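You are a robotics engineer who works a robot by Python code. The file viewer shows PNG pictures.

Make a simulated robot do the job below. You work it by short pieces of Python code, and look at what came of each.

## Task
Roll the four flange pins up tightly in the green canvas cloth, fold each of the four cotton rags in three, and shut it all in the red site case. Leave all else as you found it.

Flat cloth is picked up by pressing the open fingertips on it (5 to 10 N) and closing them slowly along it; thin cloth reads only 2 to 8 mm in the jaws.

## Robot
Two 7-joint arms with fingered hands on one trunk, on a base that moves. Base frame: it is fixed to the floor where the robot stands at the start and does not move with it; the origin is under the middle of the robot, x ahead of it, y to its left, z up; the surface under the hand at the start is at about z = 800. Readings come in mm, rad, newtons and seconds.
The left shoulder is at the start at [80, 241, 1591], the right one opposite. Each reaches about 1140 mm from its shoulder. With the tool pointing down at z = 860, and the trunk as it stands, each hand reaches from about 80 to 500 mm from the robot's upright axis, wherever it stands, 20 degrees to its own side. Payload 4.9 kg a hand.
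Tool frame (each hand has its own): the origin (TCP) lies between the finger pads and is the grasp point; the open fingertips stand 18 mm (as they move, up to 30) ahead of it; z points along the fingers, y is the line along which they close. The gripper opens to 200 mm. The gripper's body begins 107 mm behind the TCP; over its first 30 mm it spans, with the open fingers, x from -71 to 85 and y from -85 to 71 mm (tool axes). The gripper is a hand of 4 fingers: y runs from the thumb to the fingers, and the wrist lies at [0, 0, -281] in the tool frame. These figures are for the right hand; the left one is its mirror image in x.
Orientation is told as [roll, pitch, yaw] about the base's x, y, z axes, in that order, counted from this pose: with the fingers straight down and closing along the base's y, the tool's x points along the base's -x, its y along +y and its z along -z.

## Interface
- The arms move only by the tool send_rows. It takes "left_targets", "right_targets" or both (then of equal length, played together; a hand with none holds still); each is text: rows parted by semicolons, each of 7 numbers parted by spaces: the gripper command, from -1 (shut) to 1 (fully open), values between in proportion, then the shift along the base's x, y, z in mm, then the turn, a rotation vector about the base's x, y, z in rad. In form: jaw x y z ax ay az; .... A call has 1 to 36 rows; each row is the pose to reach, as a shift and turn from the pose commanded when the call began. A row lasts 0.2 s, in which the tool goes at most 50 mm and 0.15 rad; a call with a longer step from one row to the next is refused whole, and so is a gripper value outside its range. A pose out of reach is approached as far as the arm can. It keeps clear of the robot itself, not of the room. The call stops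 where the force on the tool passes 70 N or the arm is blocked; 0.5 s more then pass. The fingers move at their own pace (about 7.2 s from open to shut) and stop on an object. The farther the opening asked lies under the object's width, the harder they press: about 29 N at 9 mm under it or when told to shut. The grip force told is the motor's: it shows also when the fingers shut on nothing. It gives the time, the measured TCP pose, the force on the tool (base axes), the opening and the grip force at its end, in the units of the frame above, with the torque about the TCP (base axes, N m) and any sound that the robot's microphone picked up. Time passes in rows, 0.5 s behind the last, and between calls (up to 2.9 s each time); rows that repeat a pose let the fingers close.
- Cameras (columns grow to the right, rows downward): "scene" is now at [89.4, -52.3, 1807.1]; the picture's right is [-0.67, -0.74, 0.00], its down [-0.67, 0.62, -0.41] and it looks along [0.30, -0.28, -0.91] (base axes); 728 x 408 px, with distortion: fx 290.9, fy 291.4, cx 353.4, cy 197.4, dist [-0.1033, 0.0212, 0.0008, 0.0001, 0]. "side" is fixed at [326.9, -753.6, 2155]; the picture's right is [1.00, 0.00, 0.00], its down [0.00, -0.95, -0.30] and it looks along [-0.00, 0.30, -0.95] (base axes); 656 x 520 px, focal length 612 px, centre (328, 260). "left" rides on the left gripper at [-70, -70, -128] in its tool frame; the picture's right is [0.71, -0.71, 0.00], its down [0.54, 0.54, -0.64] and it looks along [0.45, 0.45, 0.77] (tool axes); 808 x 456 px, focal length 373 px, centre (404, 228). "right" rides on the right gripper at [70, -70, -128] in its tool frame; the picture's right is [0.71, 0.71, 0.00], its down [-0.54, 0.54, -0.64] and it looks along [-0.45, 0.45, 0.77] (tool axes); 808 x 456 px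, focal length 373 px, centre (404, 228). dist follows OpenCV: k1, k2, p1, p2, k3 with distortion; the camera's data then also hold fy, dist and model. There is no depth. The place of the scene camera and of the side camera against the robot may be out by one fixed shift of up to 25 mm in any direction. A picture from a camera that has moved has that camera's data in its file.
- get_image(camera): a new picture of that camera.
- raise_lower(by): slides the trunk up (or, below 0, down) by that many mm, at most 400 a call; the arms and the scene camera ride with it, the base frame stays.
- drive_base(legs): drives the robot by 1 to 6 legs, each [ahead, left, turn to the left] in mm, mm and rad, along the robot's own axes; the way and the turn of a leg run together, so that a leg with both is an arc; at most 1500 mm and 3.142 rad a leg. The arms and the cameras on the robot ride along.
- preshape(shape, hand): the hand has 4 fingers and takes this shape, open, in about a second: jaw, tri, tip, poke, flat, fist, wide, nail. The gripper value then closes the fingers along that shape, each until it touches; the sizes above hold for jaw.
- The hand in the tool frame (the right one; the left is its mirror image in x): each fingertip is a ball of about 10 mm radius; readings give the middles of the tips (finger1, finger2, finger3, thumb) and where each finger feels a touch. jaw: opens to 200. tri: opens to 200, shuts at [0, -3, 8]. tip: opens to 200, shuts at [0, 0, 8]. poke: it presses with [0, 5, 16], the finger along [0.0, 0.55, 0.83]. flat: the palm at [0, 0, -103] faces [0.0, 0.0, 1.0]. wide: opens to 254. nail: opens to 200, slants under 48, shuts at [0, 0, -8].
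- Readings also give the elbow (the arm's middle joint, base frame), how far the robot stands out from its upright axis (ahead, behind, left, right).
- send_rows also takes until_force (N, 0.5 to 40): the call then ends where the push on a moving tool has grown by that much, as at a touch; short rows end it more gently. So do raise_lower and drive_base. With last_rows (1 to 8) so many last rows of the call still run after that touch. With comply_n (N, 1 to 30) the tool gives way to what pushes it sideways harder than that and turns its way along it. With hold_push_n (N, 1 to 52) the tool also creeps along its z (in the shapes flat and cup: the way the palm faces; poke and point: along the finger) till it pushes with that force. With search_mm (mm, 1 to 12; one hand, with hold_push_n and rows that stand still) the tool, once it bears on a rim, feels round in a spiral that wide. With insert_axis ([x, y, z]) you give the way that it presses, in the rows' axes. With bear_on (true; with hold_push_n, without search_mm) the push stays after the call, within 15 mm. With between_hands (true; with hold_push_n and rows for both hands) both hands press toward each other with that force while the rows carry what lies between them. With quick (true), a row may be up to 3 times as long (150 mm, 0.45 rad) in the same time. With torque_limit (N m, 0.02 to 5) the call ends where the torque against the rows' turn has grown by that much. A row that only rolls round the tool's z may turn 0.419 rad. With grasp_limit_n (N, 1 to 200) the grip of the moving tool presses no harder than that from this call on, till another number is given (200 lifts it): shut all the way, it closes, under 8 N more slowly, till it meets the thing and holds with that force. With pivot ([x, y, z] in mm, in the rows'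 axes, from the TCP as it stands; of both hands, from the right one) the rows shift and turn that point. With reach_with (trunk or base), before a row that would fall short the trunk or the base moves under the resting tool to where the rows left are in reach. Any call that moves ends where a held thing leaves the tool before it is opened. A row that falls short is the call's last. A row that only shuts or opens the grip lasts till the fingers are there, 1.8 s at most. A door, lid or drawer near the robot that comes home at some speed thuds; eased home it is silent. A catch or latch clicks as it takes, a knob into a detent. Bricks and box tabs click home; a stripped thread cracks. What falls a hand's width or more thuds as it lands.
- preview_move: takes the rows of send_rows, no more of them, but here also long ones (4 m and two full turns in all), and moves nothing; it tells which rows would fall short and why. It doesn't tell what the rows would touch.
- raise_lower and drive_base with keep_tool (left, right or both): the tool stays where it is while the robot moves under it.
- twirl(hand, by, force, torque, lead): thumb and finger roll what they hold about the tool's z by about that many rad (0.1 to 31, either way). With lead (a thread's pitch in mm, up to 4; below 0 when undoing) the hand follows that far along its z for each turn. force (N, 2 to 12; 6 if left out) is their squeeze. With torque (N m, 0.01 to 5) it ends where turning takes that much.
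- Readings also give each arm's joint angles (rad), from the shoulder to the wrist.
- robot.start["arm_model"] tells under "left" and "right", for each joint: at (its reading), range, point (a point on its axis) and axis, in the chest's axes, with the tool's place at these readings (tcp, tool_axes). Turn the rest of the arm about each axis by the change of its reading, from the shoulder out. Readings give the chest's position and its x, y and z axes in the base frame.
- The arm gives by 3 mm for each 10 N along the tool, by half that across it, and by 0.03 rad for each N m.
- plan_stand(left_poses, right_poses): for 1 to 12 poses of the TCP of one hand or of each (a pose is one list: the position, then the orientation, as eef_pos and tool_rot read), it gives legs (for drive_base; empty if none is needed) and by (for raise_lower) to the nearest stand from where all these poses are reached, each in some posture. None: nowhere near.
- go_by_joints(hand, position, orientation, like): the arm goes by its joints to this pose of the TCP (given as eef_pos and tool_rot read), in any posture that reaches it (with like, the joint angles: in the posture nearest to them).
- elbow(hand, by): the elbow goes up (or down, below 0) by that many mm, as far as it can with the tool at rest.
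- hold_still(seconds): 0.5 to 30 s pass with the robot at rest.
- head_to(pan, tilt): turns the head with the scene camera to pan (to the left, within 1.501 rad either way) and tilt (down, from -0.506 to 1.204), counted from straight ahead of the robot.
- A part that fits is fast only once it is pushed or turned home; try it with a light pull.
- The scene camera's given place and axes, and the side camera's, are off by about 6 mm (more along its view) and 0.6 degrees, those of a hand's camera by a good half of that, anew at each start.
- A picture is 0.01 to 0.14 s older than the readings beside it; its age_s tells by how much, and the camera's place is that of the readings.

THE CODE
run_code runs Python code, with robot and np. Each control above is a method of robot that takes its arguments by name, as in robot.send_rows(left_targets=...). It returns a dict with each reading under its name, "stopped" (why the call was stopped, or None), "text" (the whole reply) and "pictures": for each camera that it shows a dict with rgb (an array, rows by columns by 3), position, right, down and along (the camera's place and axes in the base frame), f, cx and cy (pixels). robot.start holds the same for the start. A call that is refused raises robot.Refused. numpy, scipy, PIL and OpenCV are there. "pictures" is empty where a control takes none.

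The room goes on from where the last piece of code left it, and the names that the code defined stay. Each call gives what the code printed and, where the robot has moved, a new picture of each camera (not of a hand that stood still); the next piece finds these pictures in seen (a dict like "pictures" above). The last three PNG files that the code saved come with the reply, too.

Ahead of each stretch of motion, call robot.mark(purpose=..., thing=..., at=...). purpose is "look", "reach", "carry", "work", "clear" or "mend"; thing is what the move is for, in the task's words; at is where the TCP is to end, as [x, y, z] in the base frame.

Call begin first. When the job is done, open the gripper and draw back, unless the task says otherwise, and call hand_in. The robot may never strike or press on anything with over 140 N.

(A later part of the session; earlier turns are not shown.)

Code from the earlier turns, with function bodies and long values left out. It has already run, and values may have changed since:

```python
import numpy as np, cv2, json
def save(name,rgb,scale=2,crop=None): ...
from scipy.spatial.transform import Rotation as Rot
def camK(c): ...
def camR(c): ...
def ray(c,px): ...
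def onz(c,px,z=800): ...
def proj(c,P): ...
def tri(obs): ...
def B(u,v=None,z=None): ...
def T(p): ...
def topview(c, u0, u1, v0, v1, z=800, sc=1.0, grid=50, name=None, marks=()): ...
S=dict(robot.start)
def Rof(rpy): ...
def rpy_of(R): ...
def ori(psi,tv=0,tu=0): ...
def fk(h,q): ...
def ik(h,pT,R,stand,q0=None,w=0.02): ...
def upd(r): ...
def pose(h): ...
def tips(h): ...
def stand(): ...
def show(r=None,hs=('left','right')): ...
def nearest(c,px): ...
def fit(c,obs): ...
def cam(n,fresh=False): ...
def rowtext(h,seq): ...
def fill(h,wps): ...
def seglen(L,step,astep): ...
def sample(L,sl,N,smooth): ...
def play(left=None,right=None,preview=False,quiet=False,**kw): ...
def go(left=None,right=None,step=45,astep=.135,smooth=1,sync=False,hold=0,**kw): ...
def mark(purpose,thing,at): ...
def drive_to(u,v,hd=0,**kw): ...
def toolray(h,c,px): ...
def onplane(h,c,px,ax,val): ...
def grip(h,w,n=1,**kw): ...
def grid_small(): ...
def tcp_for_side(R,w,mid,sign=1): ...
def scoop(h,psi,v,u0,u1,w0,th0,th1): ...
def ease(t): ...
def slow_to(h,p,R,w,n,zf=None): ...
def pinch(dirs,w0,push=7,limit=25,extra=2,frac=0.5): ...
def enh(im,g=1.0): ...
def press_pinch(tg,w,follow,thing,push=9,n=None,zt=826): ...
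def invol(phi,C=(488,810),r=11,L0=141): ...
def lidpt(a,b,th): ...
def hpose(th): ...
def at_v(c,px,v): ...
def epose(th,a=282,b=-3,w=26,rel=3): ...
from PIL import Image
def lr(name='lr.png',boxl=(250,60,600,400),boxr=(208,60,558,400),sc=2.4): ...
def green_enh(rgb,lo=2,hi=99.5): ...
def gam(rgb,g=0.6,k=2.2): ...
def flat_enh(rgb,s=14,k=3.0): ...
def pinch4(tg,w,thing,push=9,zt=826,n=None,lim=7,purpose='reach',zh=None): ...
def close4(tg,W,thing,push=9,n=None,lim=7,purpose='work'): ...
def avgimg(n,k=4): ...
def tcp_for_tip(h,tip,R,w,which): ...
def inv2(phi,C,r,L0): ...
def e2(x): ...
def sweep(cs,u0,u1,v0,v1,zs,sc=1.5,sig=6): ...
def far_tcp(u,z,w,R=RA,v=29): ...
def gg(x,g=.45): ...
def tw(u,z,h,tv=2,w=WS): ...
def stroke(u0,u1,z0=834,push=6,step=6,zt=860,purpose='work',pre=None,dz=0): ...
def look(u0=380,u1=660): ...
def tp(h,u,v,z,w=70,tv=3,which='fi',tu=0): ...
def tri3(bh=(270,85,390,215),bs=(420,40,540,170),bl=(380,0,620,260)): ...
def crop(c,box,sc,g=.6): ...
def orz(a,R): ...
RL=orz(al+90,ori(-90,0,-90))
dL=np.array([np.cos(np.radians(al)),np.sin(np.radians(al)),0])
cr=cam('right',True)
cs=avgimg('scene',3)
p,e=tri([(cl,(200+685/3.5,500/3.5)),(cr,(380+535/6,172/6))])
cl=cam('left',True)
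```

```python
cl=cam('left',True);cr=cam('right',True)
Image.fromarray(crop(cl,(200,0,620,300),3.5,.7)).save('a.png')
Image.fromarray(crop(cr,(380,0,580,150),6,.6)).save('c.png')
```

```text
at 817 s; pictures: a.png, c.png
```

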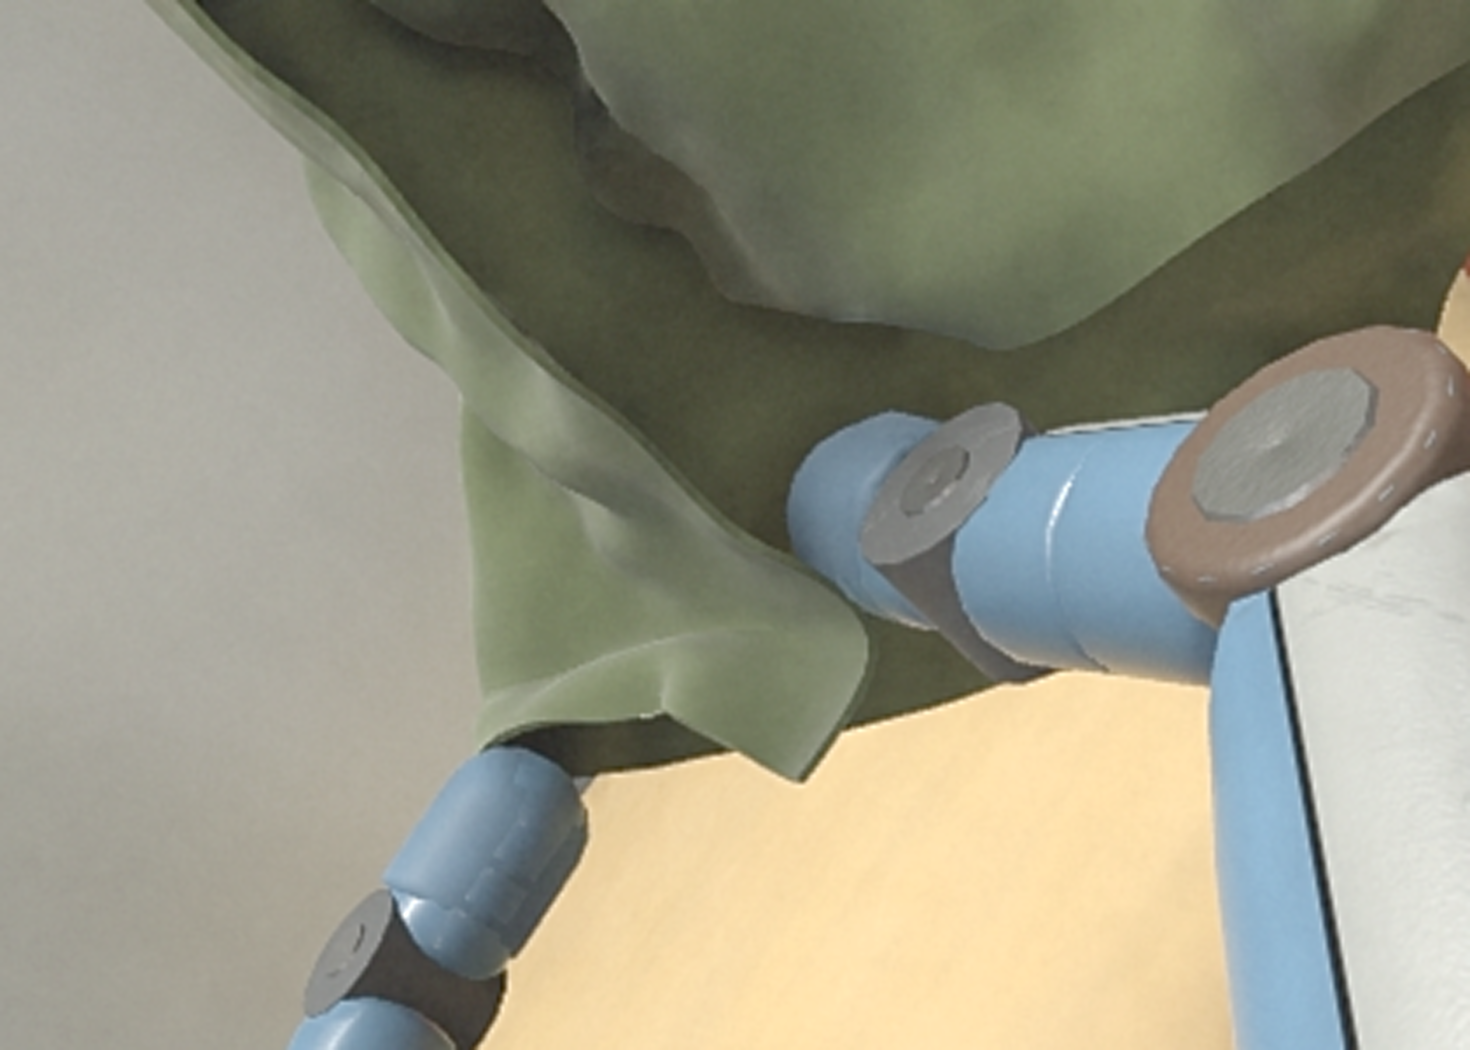

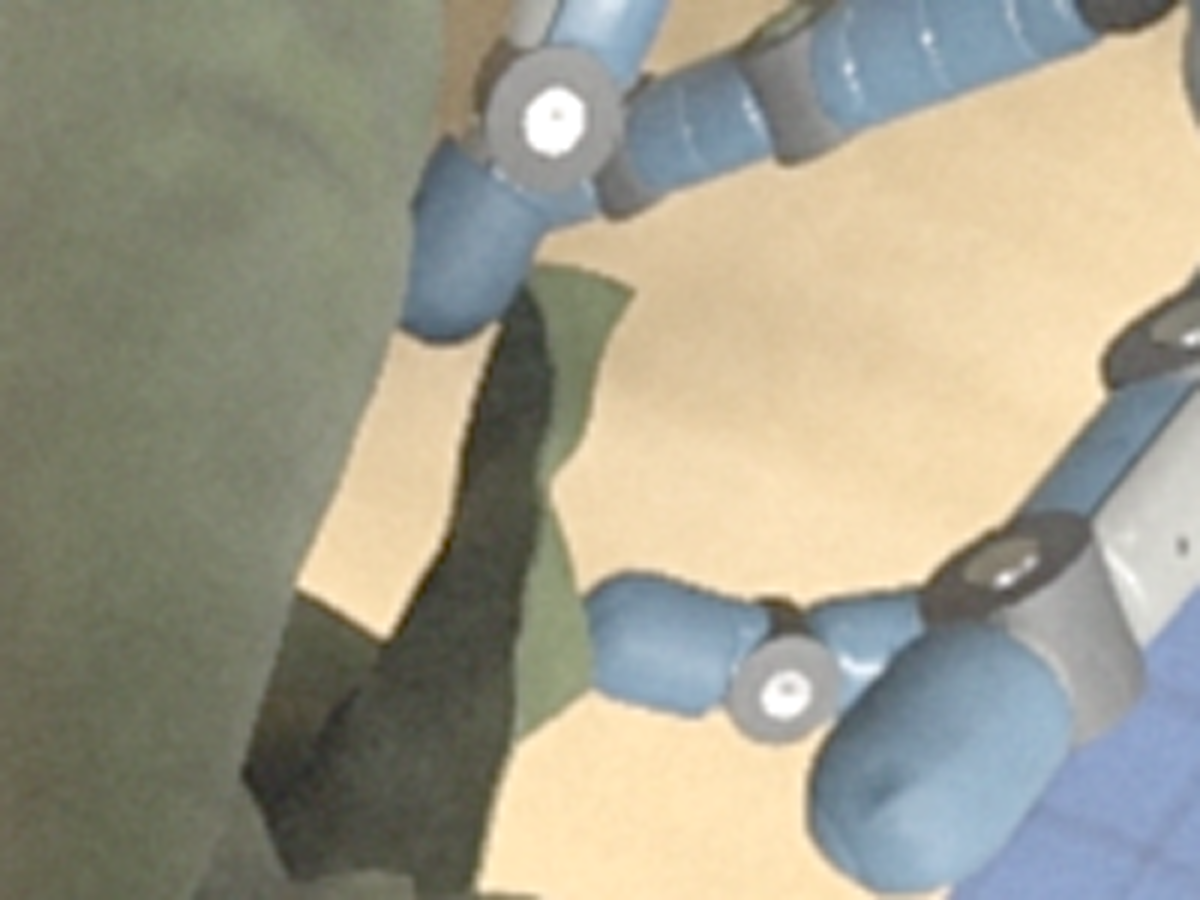

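```python
p,e=tri([(cl,(200+803/3.5,782/3.5)),(cr,(380+635/6,290/6))]);print(T(p).round(0),e)
cy=np.array([np.cos(np.radians(55)),np.sin(np.radians(55)),0])
def tcp_th(th,w): return np.array(th,float)+cy*(w/2+10)-8*dL
mark('work','green canvas cloth',tcp_th((488,471,1011),0))
seq=[((478,462,1005),46),((481,457,1007),44),((486,458,1009),40),((489,460,1010),35),((490,462,1011),30),((490,464,1011),25),((490,466,1011),20),((489,468,1011),15),((489,469,1011),10),((488,470,1011),5),((488,471,1011),0),((488,471,1011),0),((488,471,1011),0)]
play(left=[(tcp_th(t,w),RL,w) for t,w in seq],grasp_limit_n=12)
cl=cam('left',True);cr=cam('right',True)
Image.fromarray(crop(cl,(200,0,620,300),3.5,.7)).save('a.png')
Image.fromarray(crop(cr,(380,0,580,150),6,.6)).save('c.png')
```

```text
[ 469.  498. 1002.] [0.1, 0.1]
  > left_mean force: [-4.27, -0.1, 2.33]
  > right_mean force: [0.25, 0.36, -2.14]
  > left joints allow a turn about the tool's z of: [0.524, -3.316]
left T [ 487.   483.6 1010.5] psi,tv,tu [-89.9 -55.2 -89.6] F [-2.9 -3.2  2.4] w 0.0 g 12.7 q [1.35, -0.74, -0.53, 2.14, 1.23, -1.51, -0.09]
t 819.9 stand [ -49.8  367.9   -0.5 1441.3]
at 821 s; pictures: scene, left, side, a.png, c.png
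```

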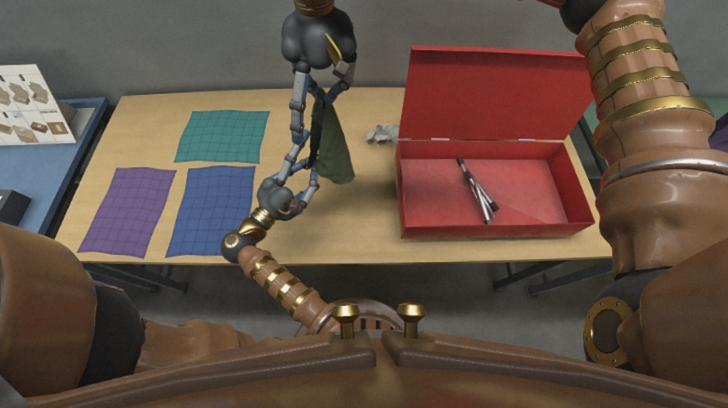

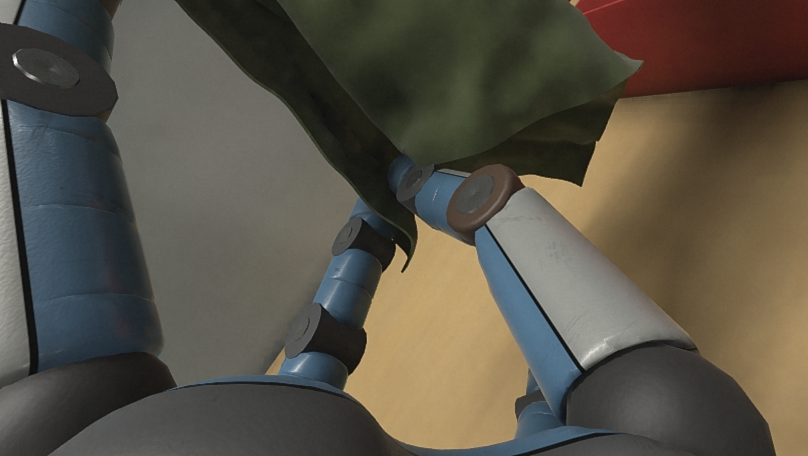

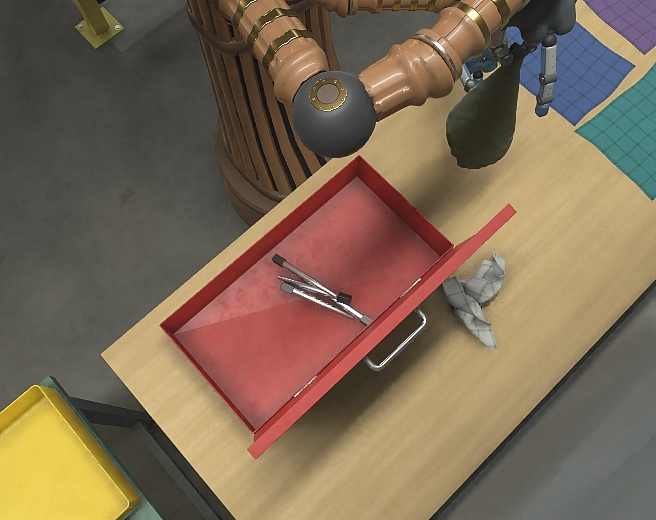

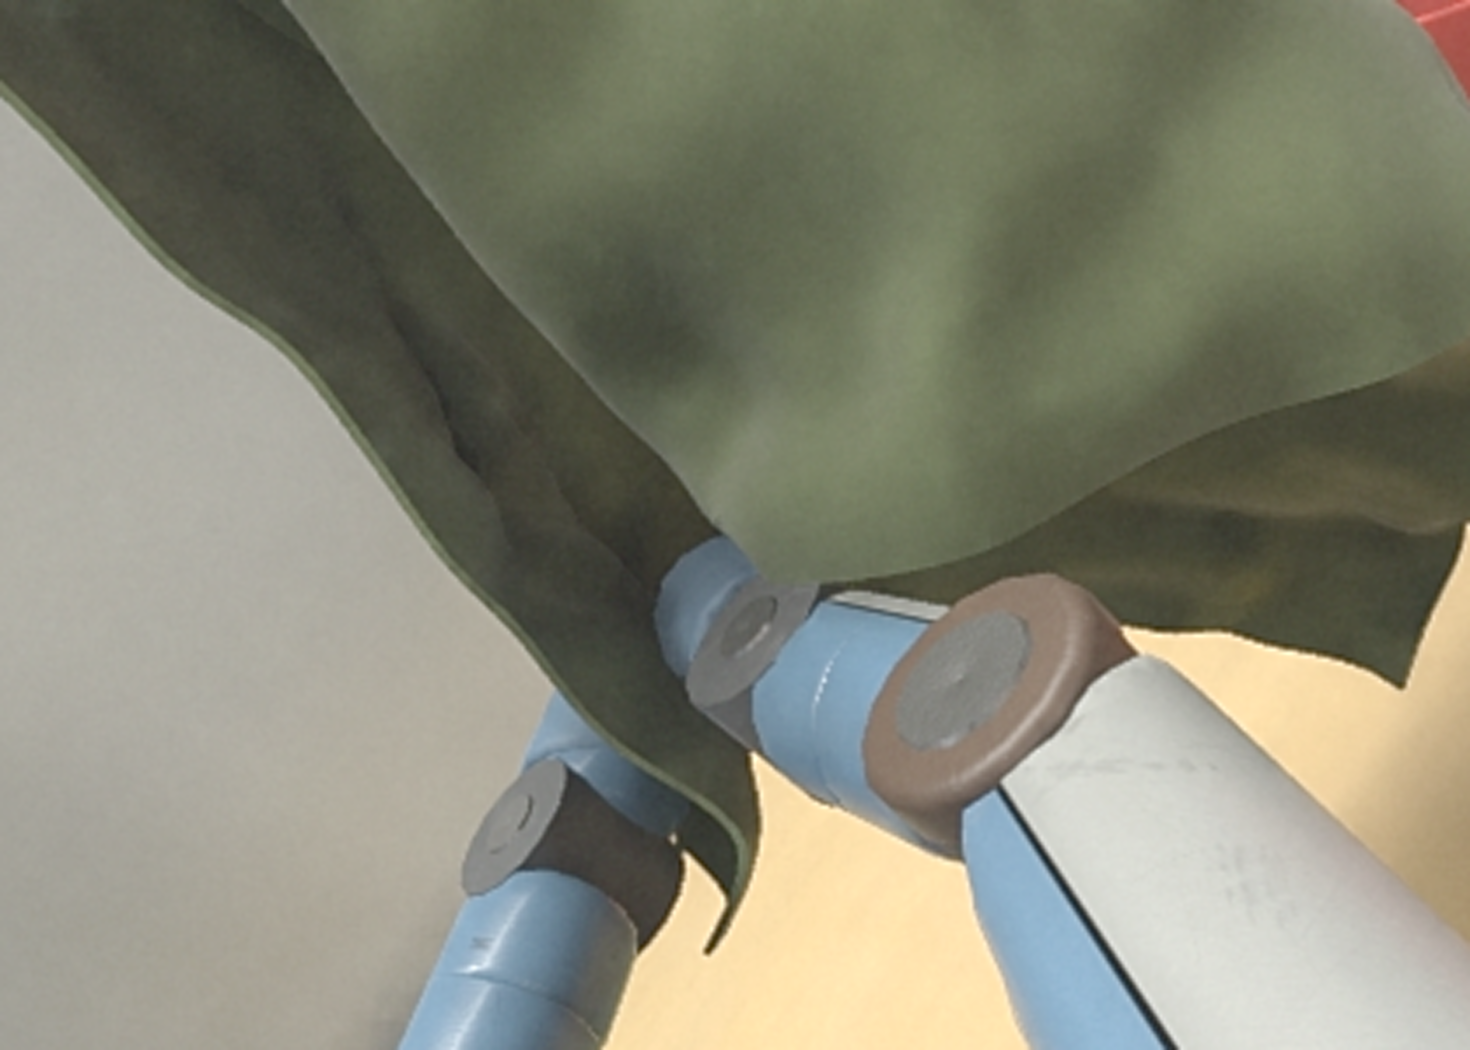

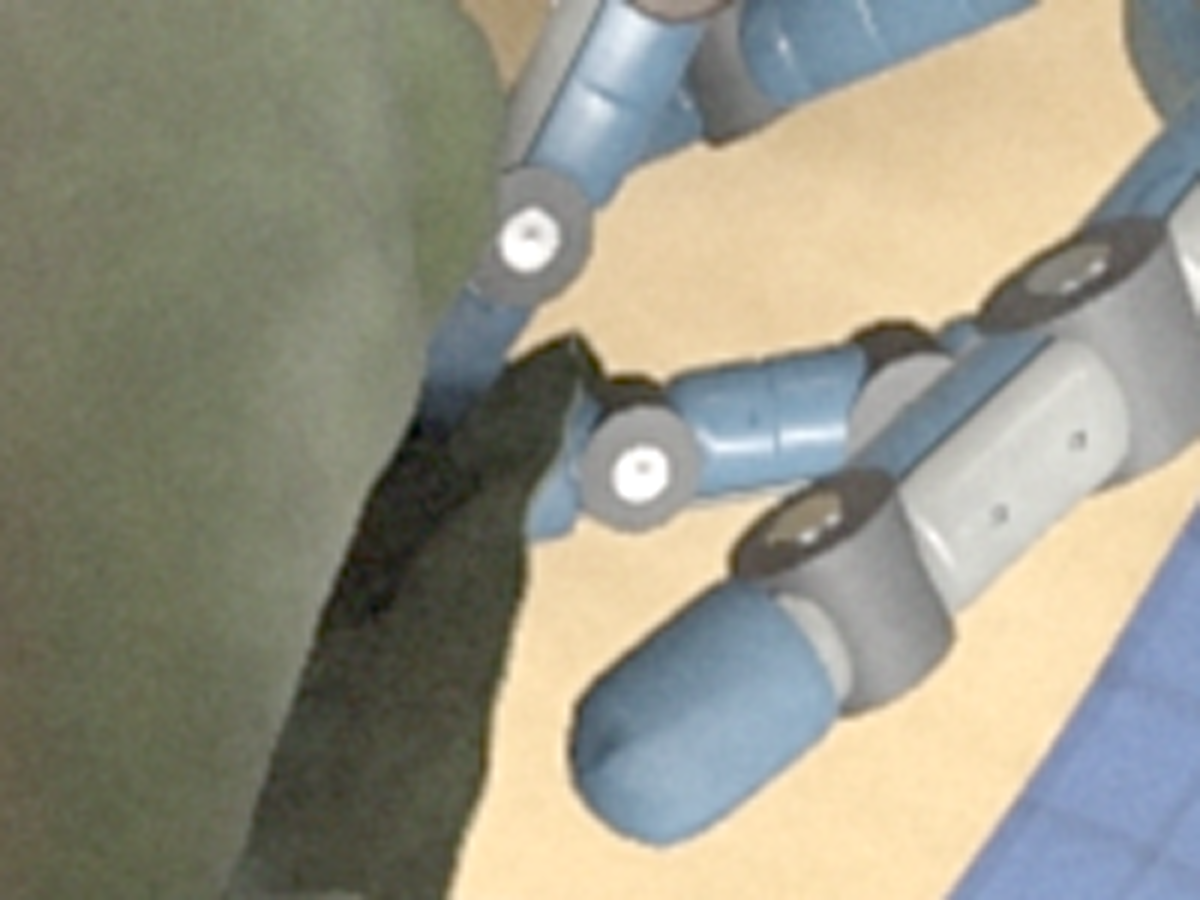

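```python
from scipy.spatial.transform import Slerp
def slerpR(A,Bm,t): return Slerp([0,1],Rot.from_matrix([A,Bm]))([t]).as_matrix()[0]
pr0=T(pose('right')[0]);RR=pose('right')[1]
tl0=np.mean(tips('left')[[1,3]],0);tr0=np.mean(tips('right')[[1,3]],0)
d0=tl0-tr0;L0=np.linalg.norm(d0);print(L0,d0)
RLf=ori(-112,0,0)
wl=[];wr=[]
for t in np.linspace(0,1,9)[1:]:
    th=np.radians(12+78*t);pr=pr0+t*np.array([40,-38,-45.]);R=slerpR(RL,RLf,t)
    tip=pr+[0,0,-8]+(L0-4)*np.array([-.03*(1-t),np.sin(th),-np.cos(th)])
    wl.append((tip-8*T(R[:,2]),R,0));wr.append((pr,RR,0))
go(left=wl,right=wr,sync=True,preview=True)
```

```text
230.4344485564481 [  -4.    47.3 -225.5]
every row is in reach
left fingertips at the last pose, as now bent (base frame): [[711.0, -13.0, 1195.0], [822.0, 22.0, 1188.0], [931.0, 72.0, 1195.0], [816.0, 38.0, 1189.0]]
right fingertips at the last pose, as now bent (base frame): [[616.0, -17.0, 1194.0], [664.0, -122.0, 1192.0], [695.0, -234.0, 1193.0], [647.0, -128.0, 1191.0]]
at 822 s; pictures: scene, side
```

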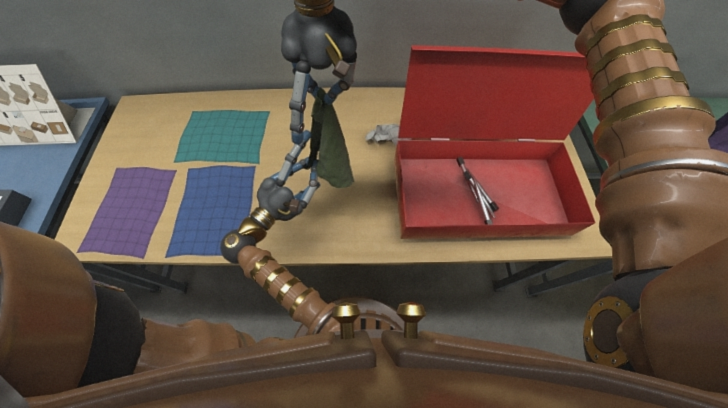

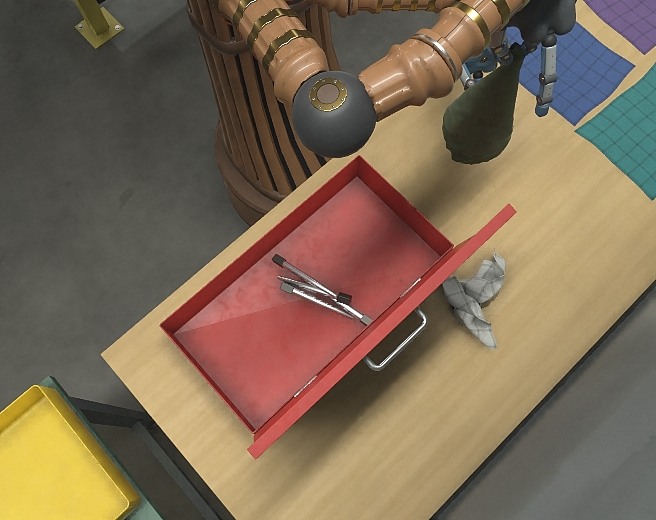

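```python
def handpts(h,p,R):
    p0,R0_=pose(h);t=(np.array(S[h+'_fingertips'] if not isinstance(S[h+'_fingertips'],dict) else list(S[h+'_fingertips'].values()),float)-p0)@R0_
    P=[]
    for x in t:
        r=x[:2]/max(np.linalg.norm(x[:2]),1e-6);rr=np.linalg.norm(x[:2])
        k=np.r_[r*max(rr,60 if rr<40 else rr*.5+50),-45];b=np.r_[r*55,-110]
        P+= [x+(k-x)*s for s in np.linspace(0,1,6)]+[k+(b-k)*s for s in np.linspace(0,1,5)]
    return T(np.array(P)@R.T+B(p))
def gap(a,b):
    A=handpts('left',a[0],a[1]);Bq=handpts('right',b[0],b[1]);return np.linalg.norm(A[:,None]-Bq[None],axis=2).min()
g=[gap(a,b) for a,b in zip(wl,wr)];print(np.round(g))
if min(g)>38:
    mark('carry','green canvas cloth',wl[-1][0])
    go(left=wl,right=wr,sync=True)
```

```text
[208. 398. 389. 378. 366. 351. 334. 315.]
  > left joints allow a turn about the tool's z of: [3.665, -2.269]
  > right joints allow a turn about the tool's z of: [2.618, -3.316]
left T [ 539.6  617.  1200.1] psi,tv,tu [-111.8    0.4   -0. ] F [-1.7 -0.5 -0.4] w 0.0 g 11.9 q [0.94, 1.26, -1.24, 2.09, 1.44, -2.0, 0.69]
right T [ 539.6  392.2 1199.9] psi,tv,tu [-23.2  -0.1  -0. ] F [-1.   0.3 -2. ] w 0.0 g 11.6 q [0.4, 1.57, -1.47, 1.89, 1.59, -1.66, 0.32]
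t 826.6 stand [ -49.8  367.9   -0.5 1441.5]
at 827 s; pictures: scene, right, left, side
```

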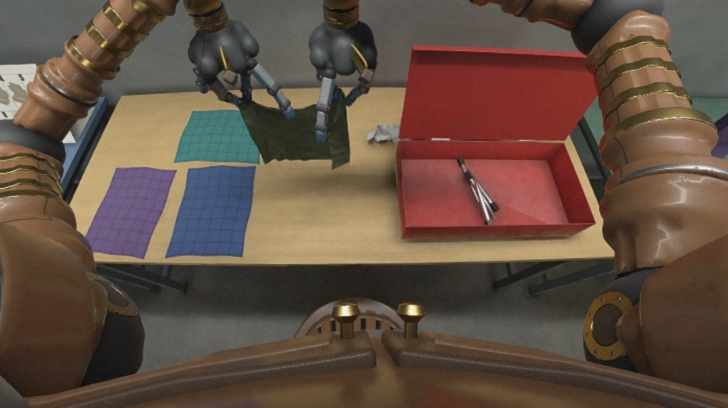

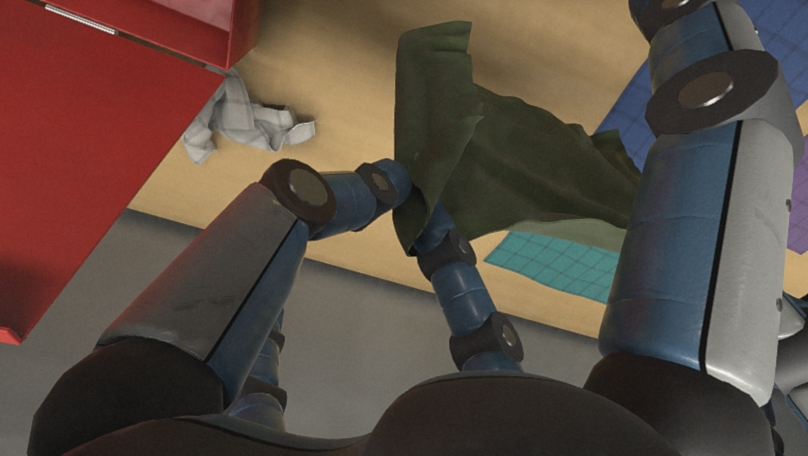

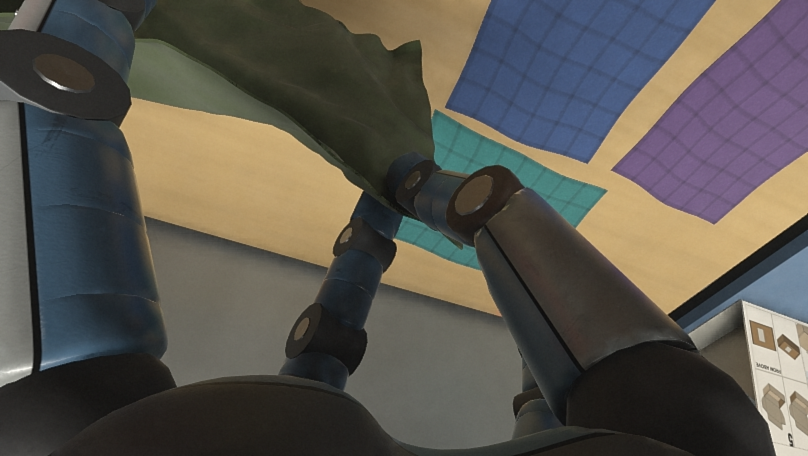

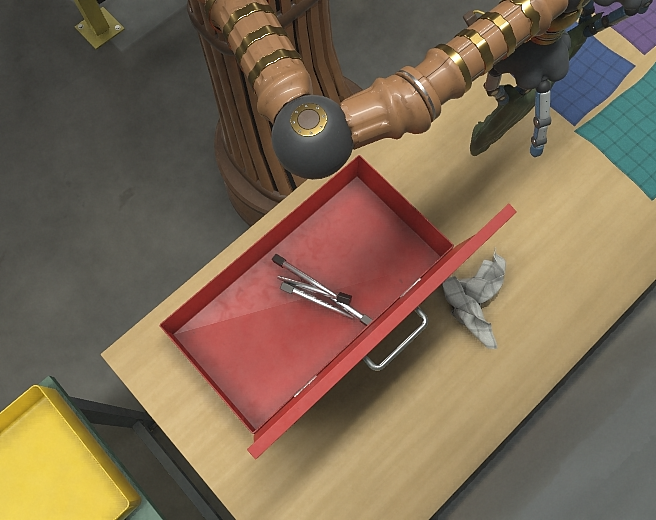

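```python
cs=avgimg('scene',4);cl=cam('left',True);cr=cam('right',True);cd=cam('side',True)
Image.fromarray(crop(cs,(220,70,380,185),10,.45)).save('a.png')
Image.fromarray(crop(cr,(340,0,680,280),4,.6)).save('b.png')
Image.fromarray(crop(cl,(100,0,520,280),3.5,.6)).save('c.png')
```

```text
at 833 s; pictures: a.png, b.png, c.png
```

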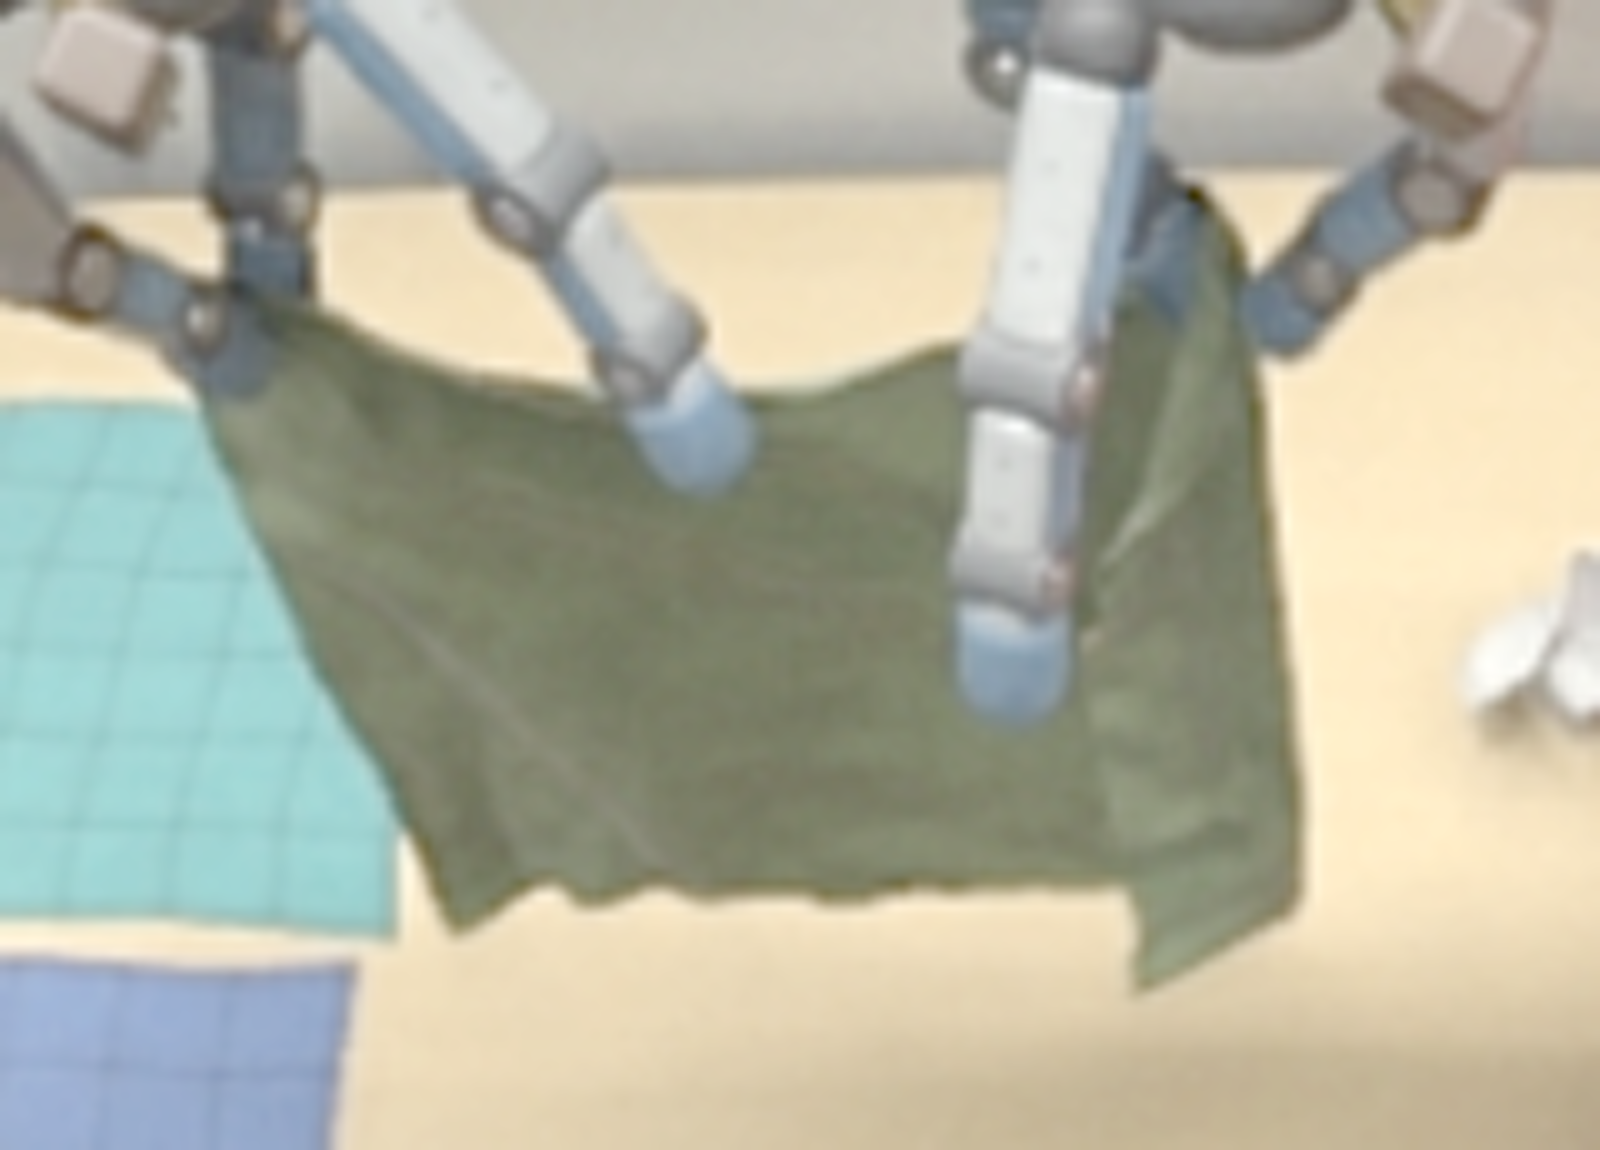

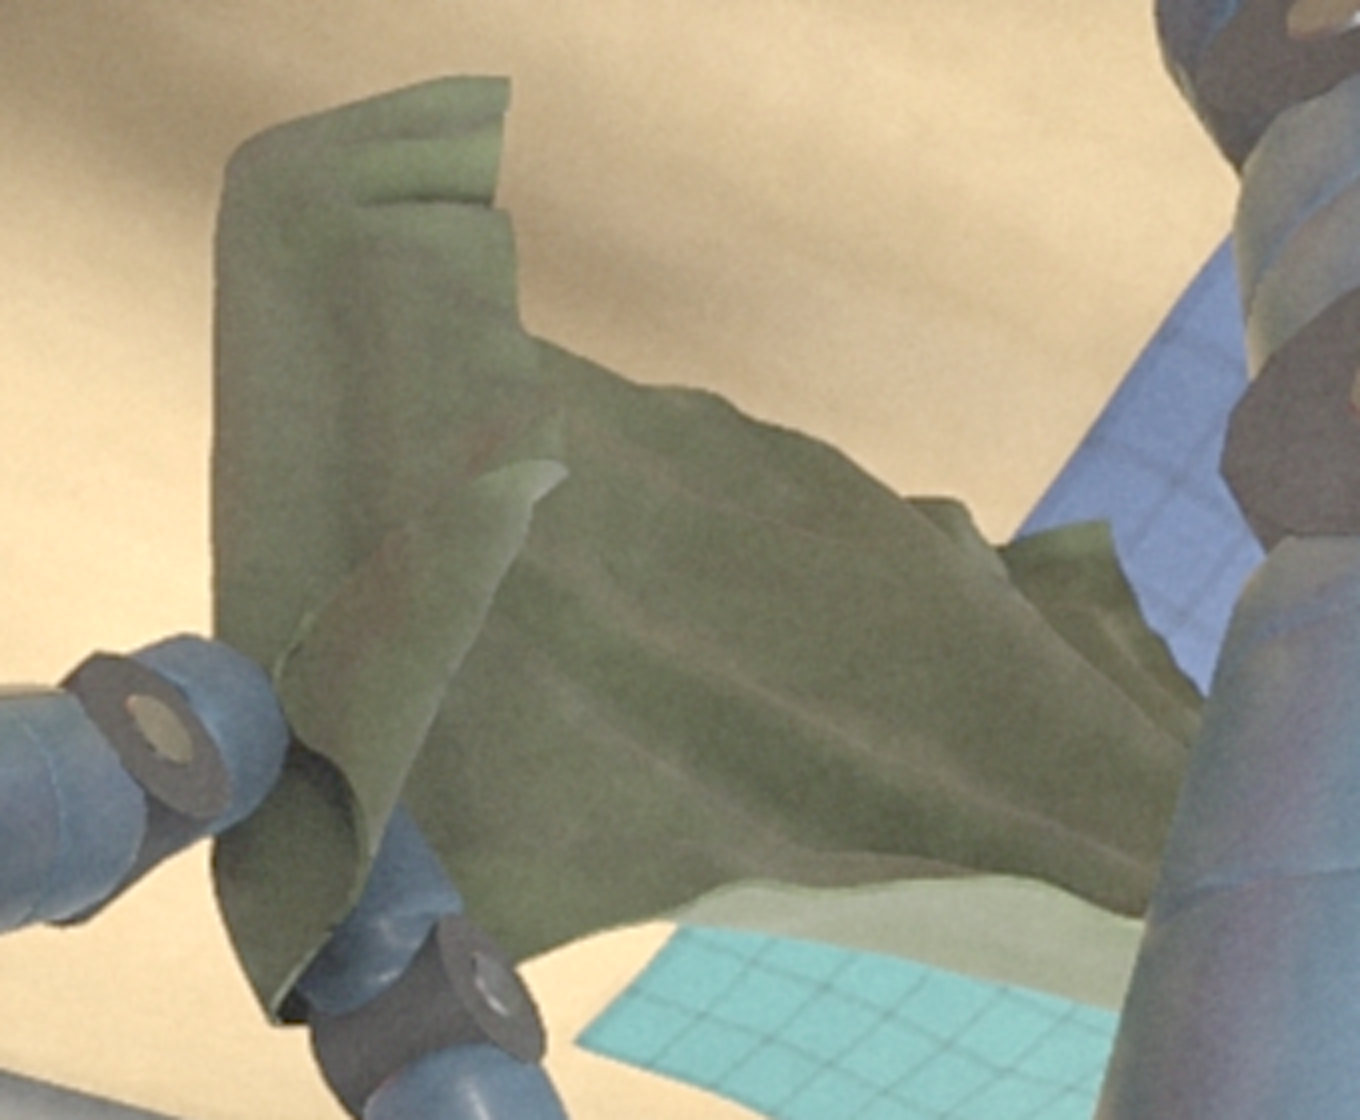

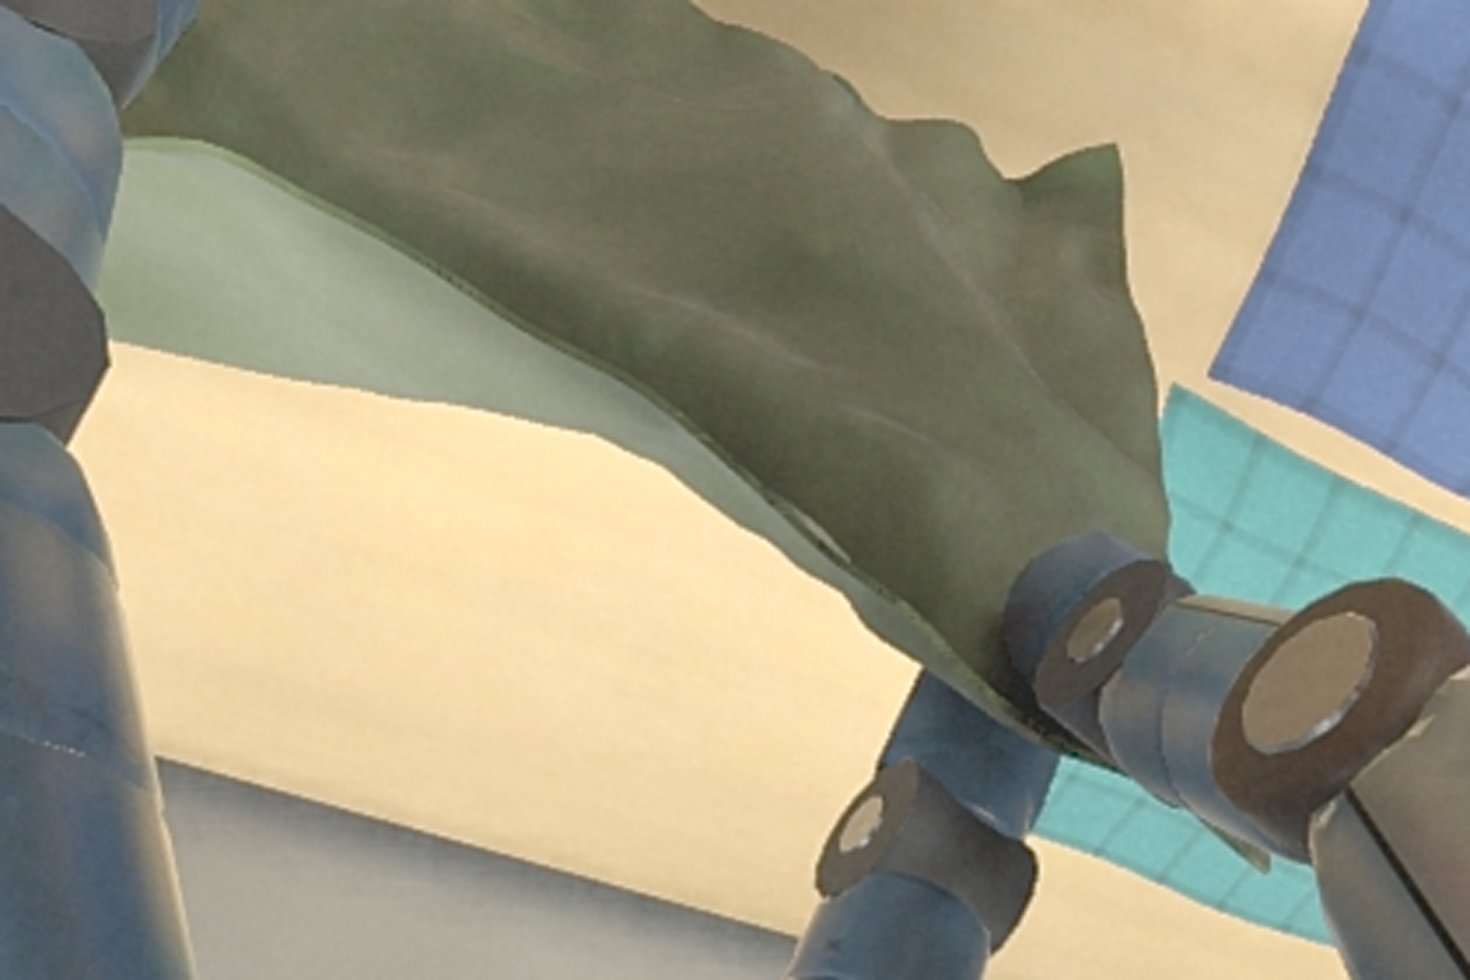

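```python
def handpts(h,p,R):
    t=np.array(S[h+'_fingertips'],float);P=[]
    for x in t:
        r=x[:2]/max(np.linalg.norm(x[:2]),1e-6);rr=np.linalg.norm(x[:2])
        k=np.r_[r*max(rr,60 if rr<40 else rr*.5+50),-45];b=np.r_[r*55,-110]
        P+= [x+(k-x)*s for s in np.linspace(0,1,6)]+[k+(b-k)*s for s in np.linspace(0,1,5)]
    return T(np.array(P)@R.T+B(p))
sP=lambda x,y:(220+x/10-.5,70+y/10-.5);rP=lambda x,y:(340+x/4-.5,y/4-.5);lP=lambda x,y:(100+x/3.5-.5,y/3.5-.5)
for nm,o in (('BL',[(cs,sP(455,938)),(cr,rP(1108,520)),(cl,lP(1116,143))]),('BRflap',[(cs,sP(1135,997)),(cr,rP(510,77))]),('TRflap',[(cs,sP(1090,590)),(cr,rP(568,468))]),('BRfold',[(cs,sP(1303,900)),(cr,rP(225,170))])):
    p,e=tri(o);print(nm,T(p).round(0),e)
```

```text
BL [522. 625. 962.] [2.5, 3.4, 2.7]
BRflap [490. 428. 977.] [1.2, 1.2]
TRflap [ 514.  430. 1120.] [0.6, 0.6]
BRfold [533. 381. 960.] [0.5, 0.5]
at 833 s; pictures: none, as the robot has not moved
```

```python
pr0=T(pose('right')[0]);pl0=T(pose('left')[0])
wl=[];wr=[]
for t in np.linspace(0,1,7)[1:]:
    a=np.radians(90-90*t);c=(pr0+pl0)/2+t*(np.array([570,615,1120.])-(pr0+pl0)/2);d=112.5*np.array([np.cos(a),np.sin(a),0])
    wl.append((c+d,ori(-112-88*t),0));wr.append((c-d,ori(-23+3*t),0))
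print(np.round([gap(a,b) for a,b in zip(wl,wr)]))
go(left=wl,right=wr,sync=True,preview=True)
```

```text
[76. 66. 64. 69. 81. 77.]
every row is in reach
left fingertips at the last pose, as now bent (base frame): [[870.0, 30.0, 1114.0], [909.0, -79.0, 1108.0], [961.0, -182.0, 1113.0], [924.0, -73.0, 1109.0]]
right fingertips at the last pose, as now bent (base frame): [[716.0, 193.0, 1114.0], [770.0, 92.0, 1112.0], [807.0, -19.0, 1113.0], [753.0, 84.0, 1111.0]]
at 836 s; pictures: scene, side
```

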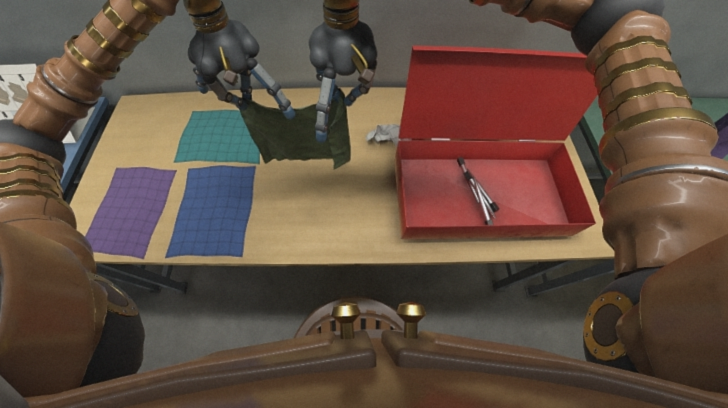

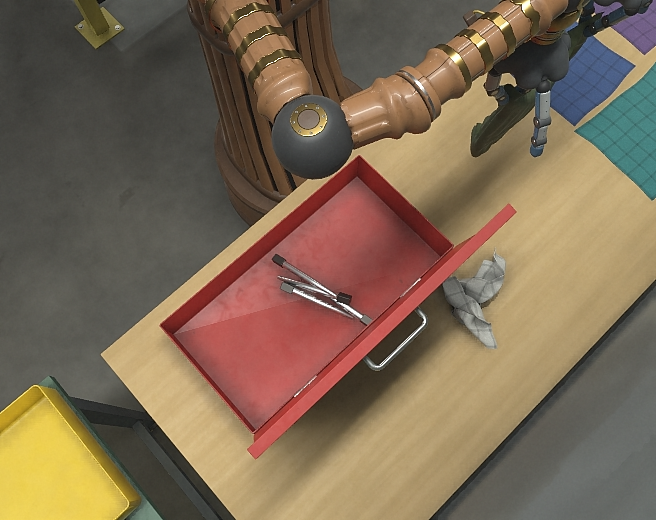

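```python
mark('carry','green canvas cloth',wl[-1][0])
go(left=wl,right=wr,sync=True)
cr=cam('right',True);Image.fromarray(crop(cr,(240,0,620,330),3.5,.6)).save('b.png')
```

```text
> left joints allow a turn about the tool's z of: [1.92, -4.189]
  > right joints allow a turn about the tool's z of: [2.443, -3.491]
left T [ 682.7  615.2 1119.6] psi,tv,tu [160.1   0.2  -0.3] F [-2.1  0.4 -0.3] w 0.0 g 12.3 q [0.8, 1.46, -1.54, 1.64, 1.46, -1.61, -1.08]
right T [ 458.1  615.1 1119.3] psi,tv,tu [-19.8   0.2   0.4] F [-0.9  0.3 -1.2] w 0.0 g 12.5 q [-0.08, 1.49, -1.58, 1.64, 1.49, -1.56, 0.49]
t 840.8 stand [ -49.8  367.9   -0.5 1441.7]
at 841 s; pictures: scene, right, left, side, b.png
```

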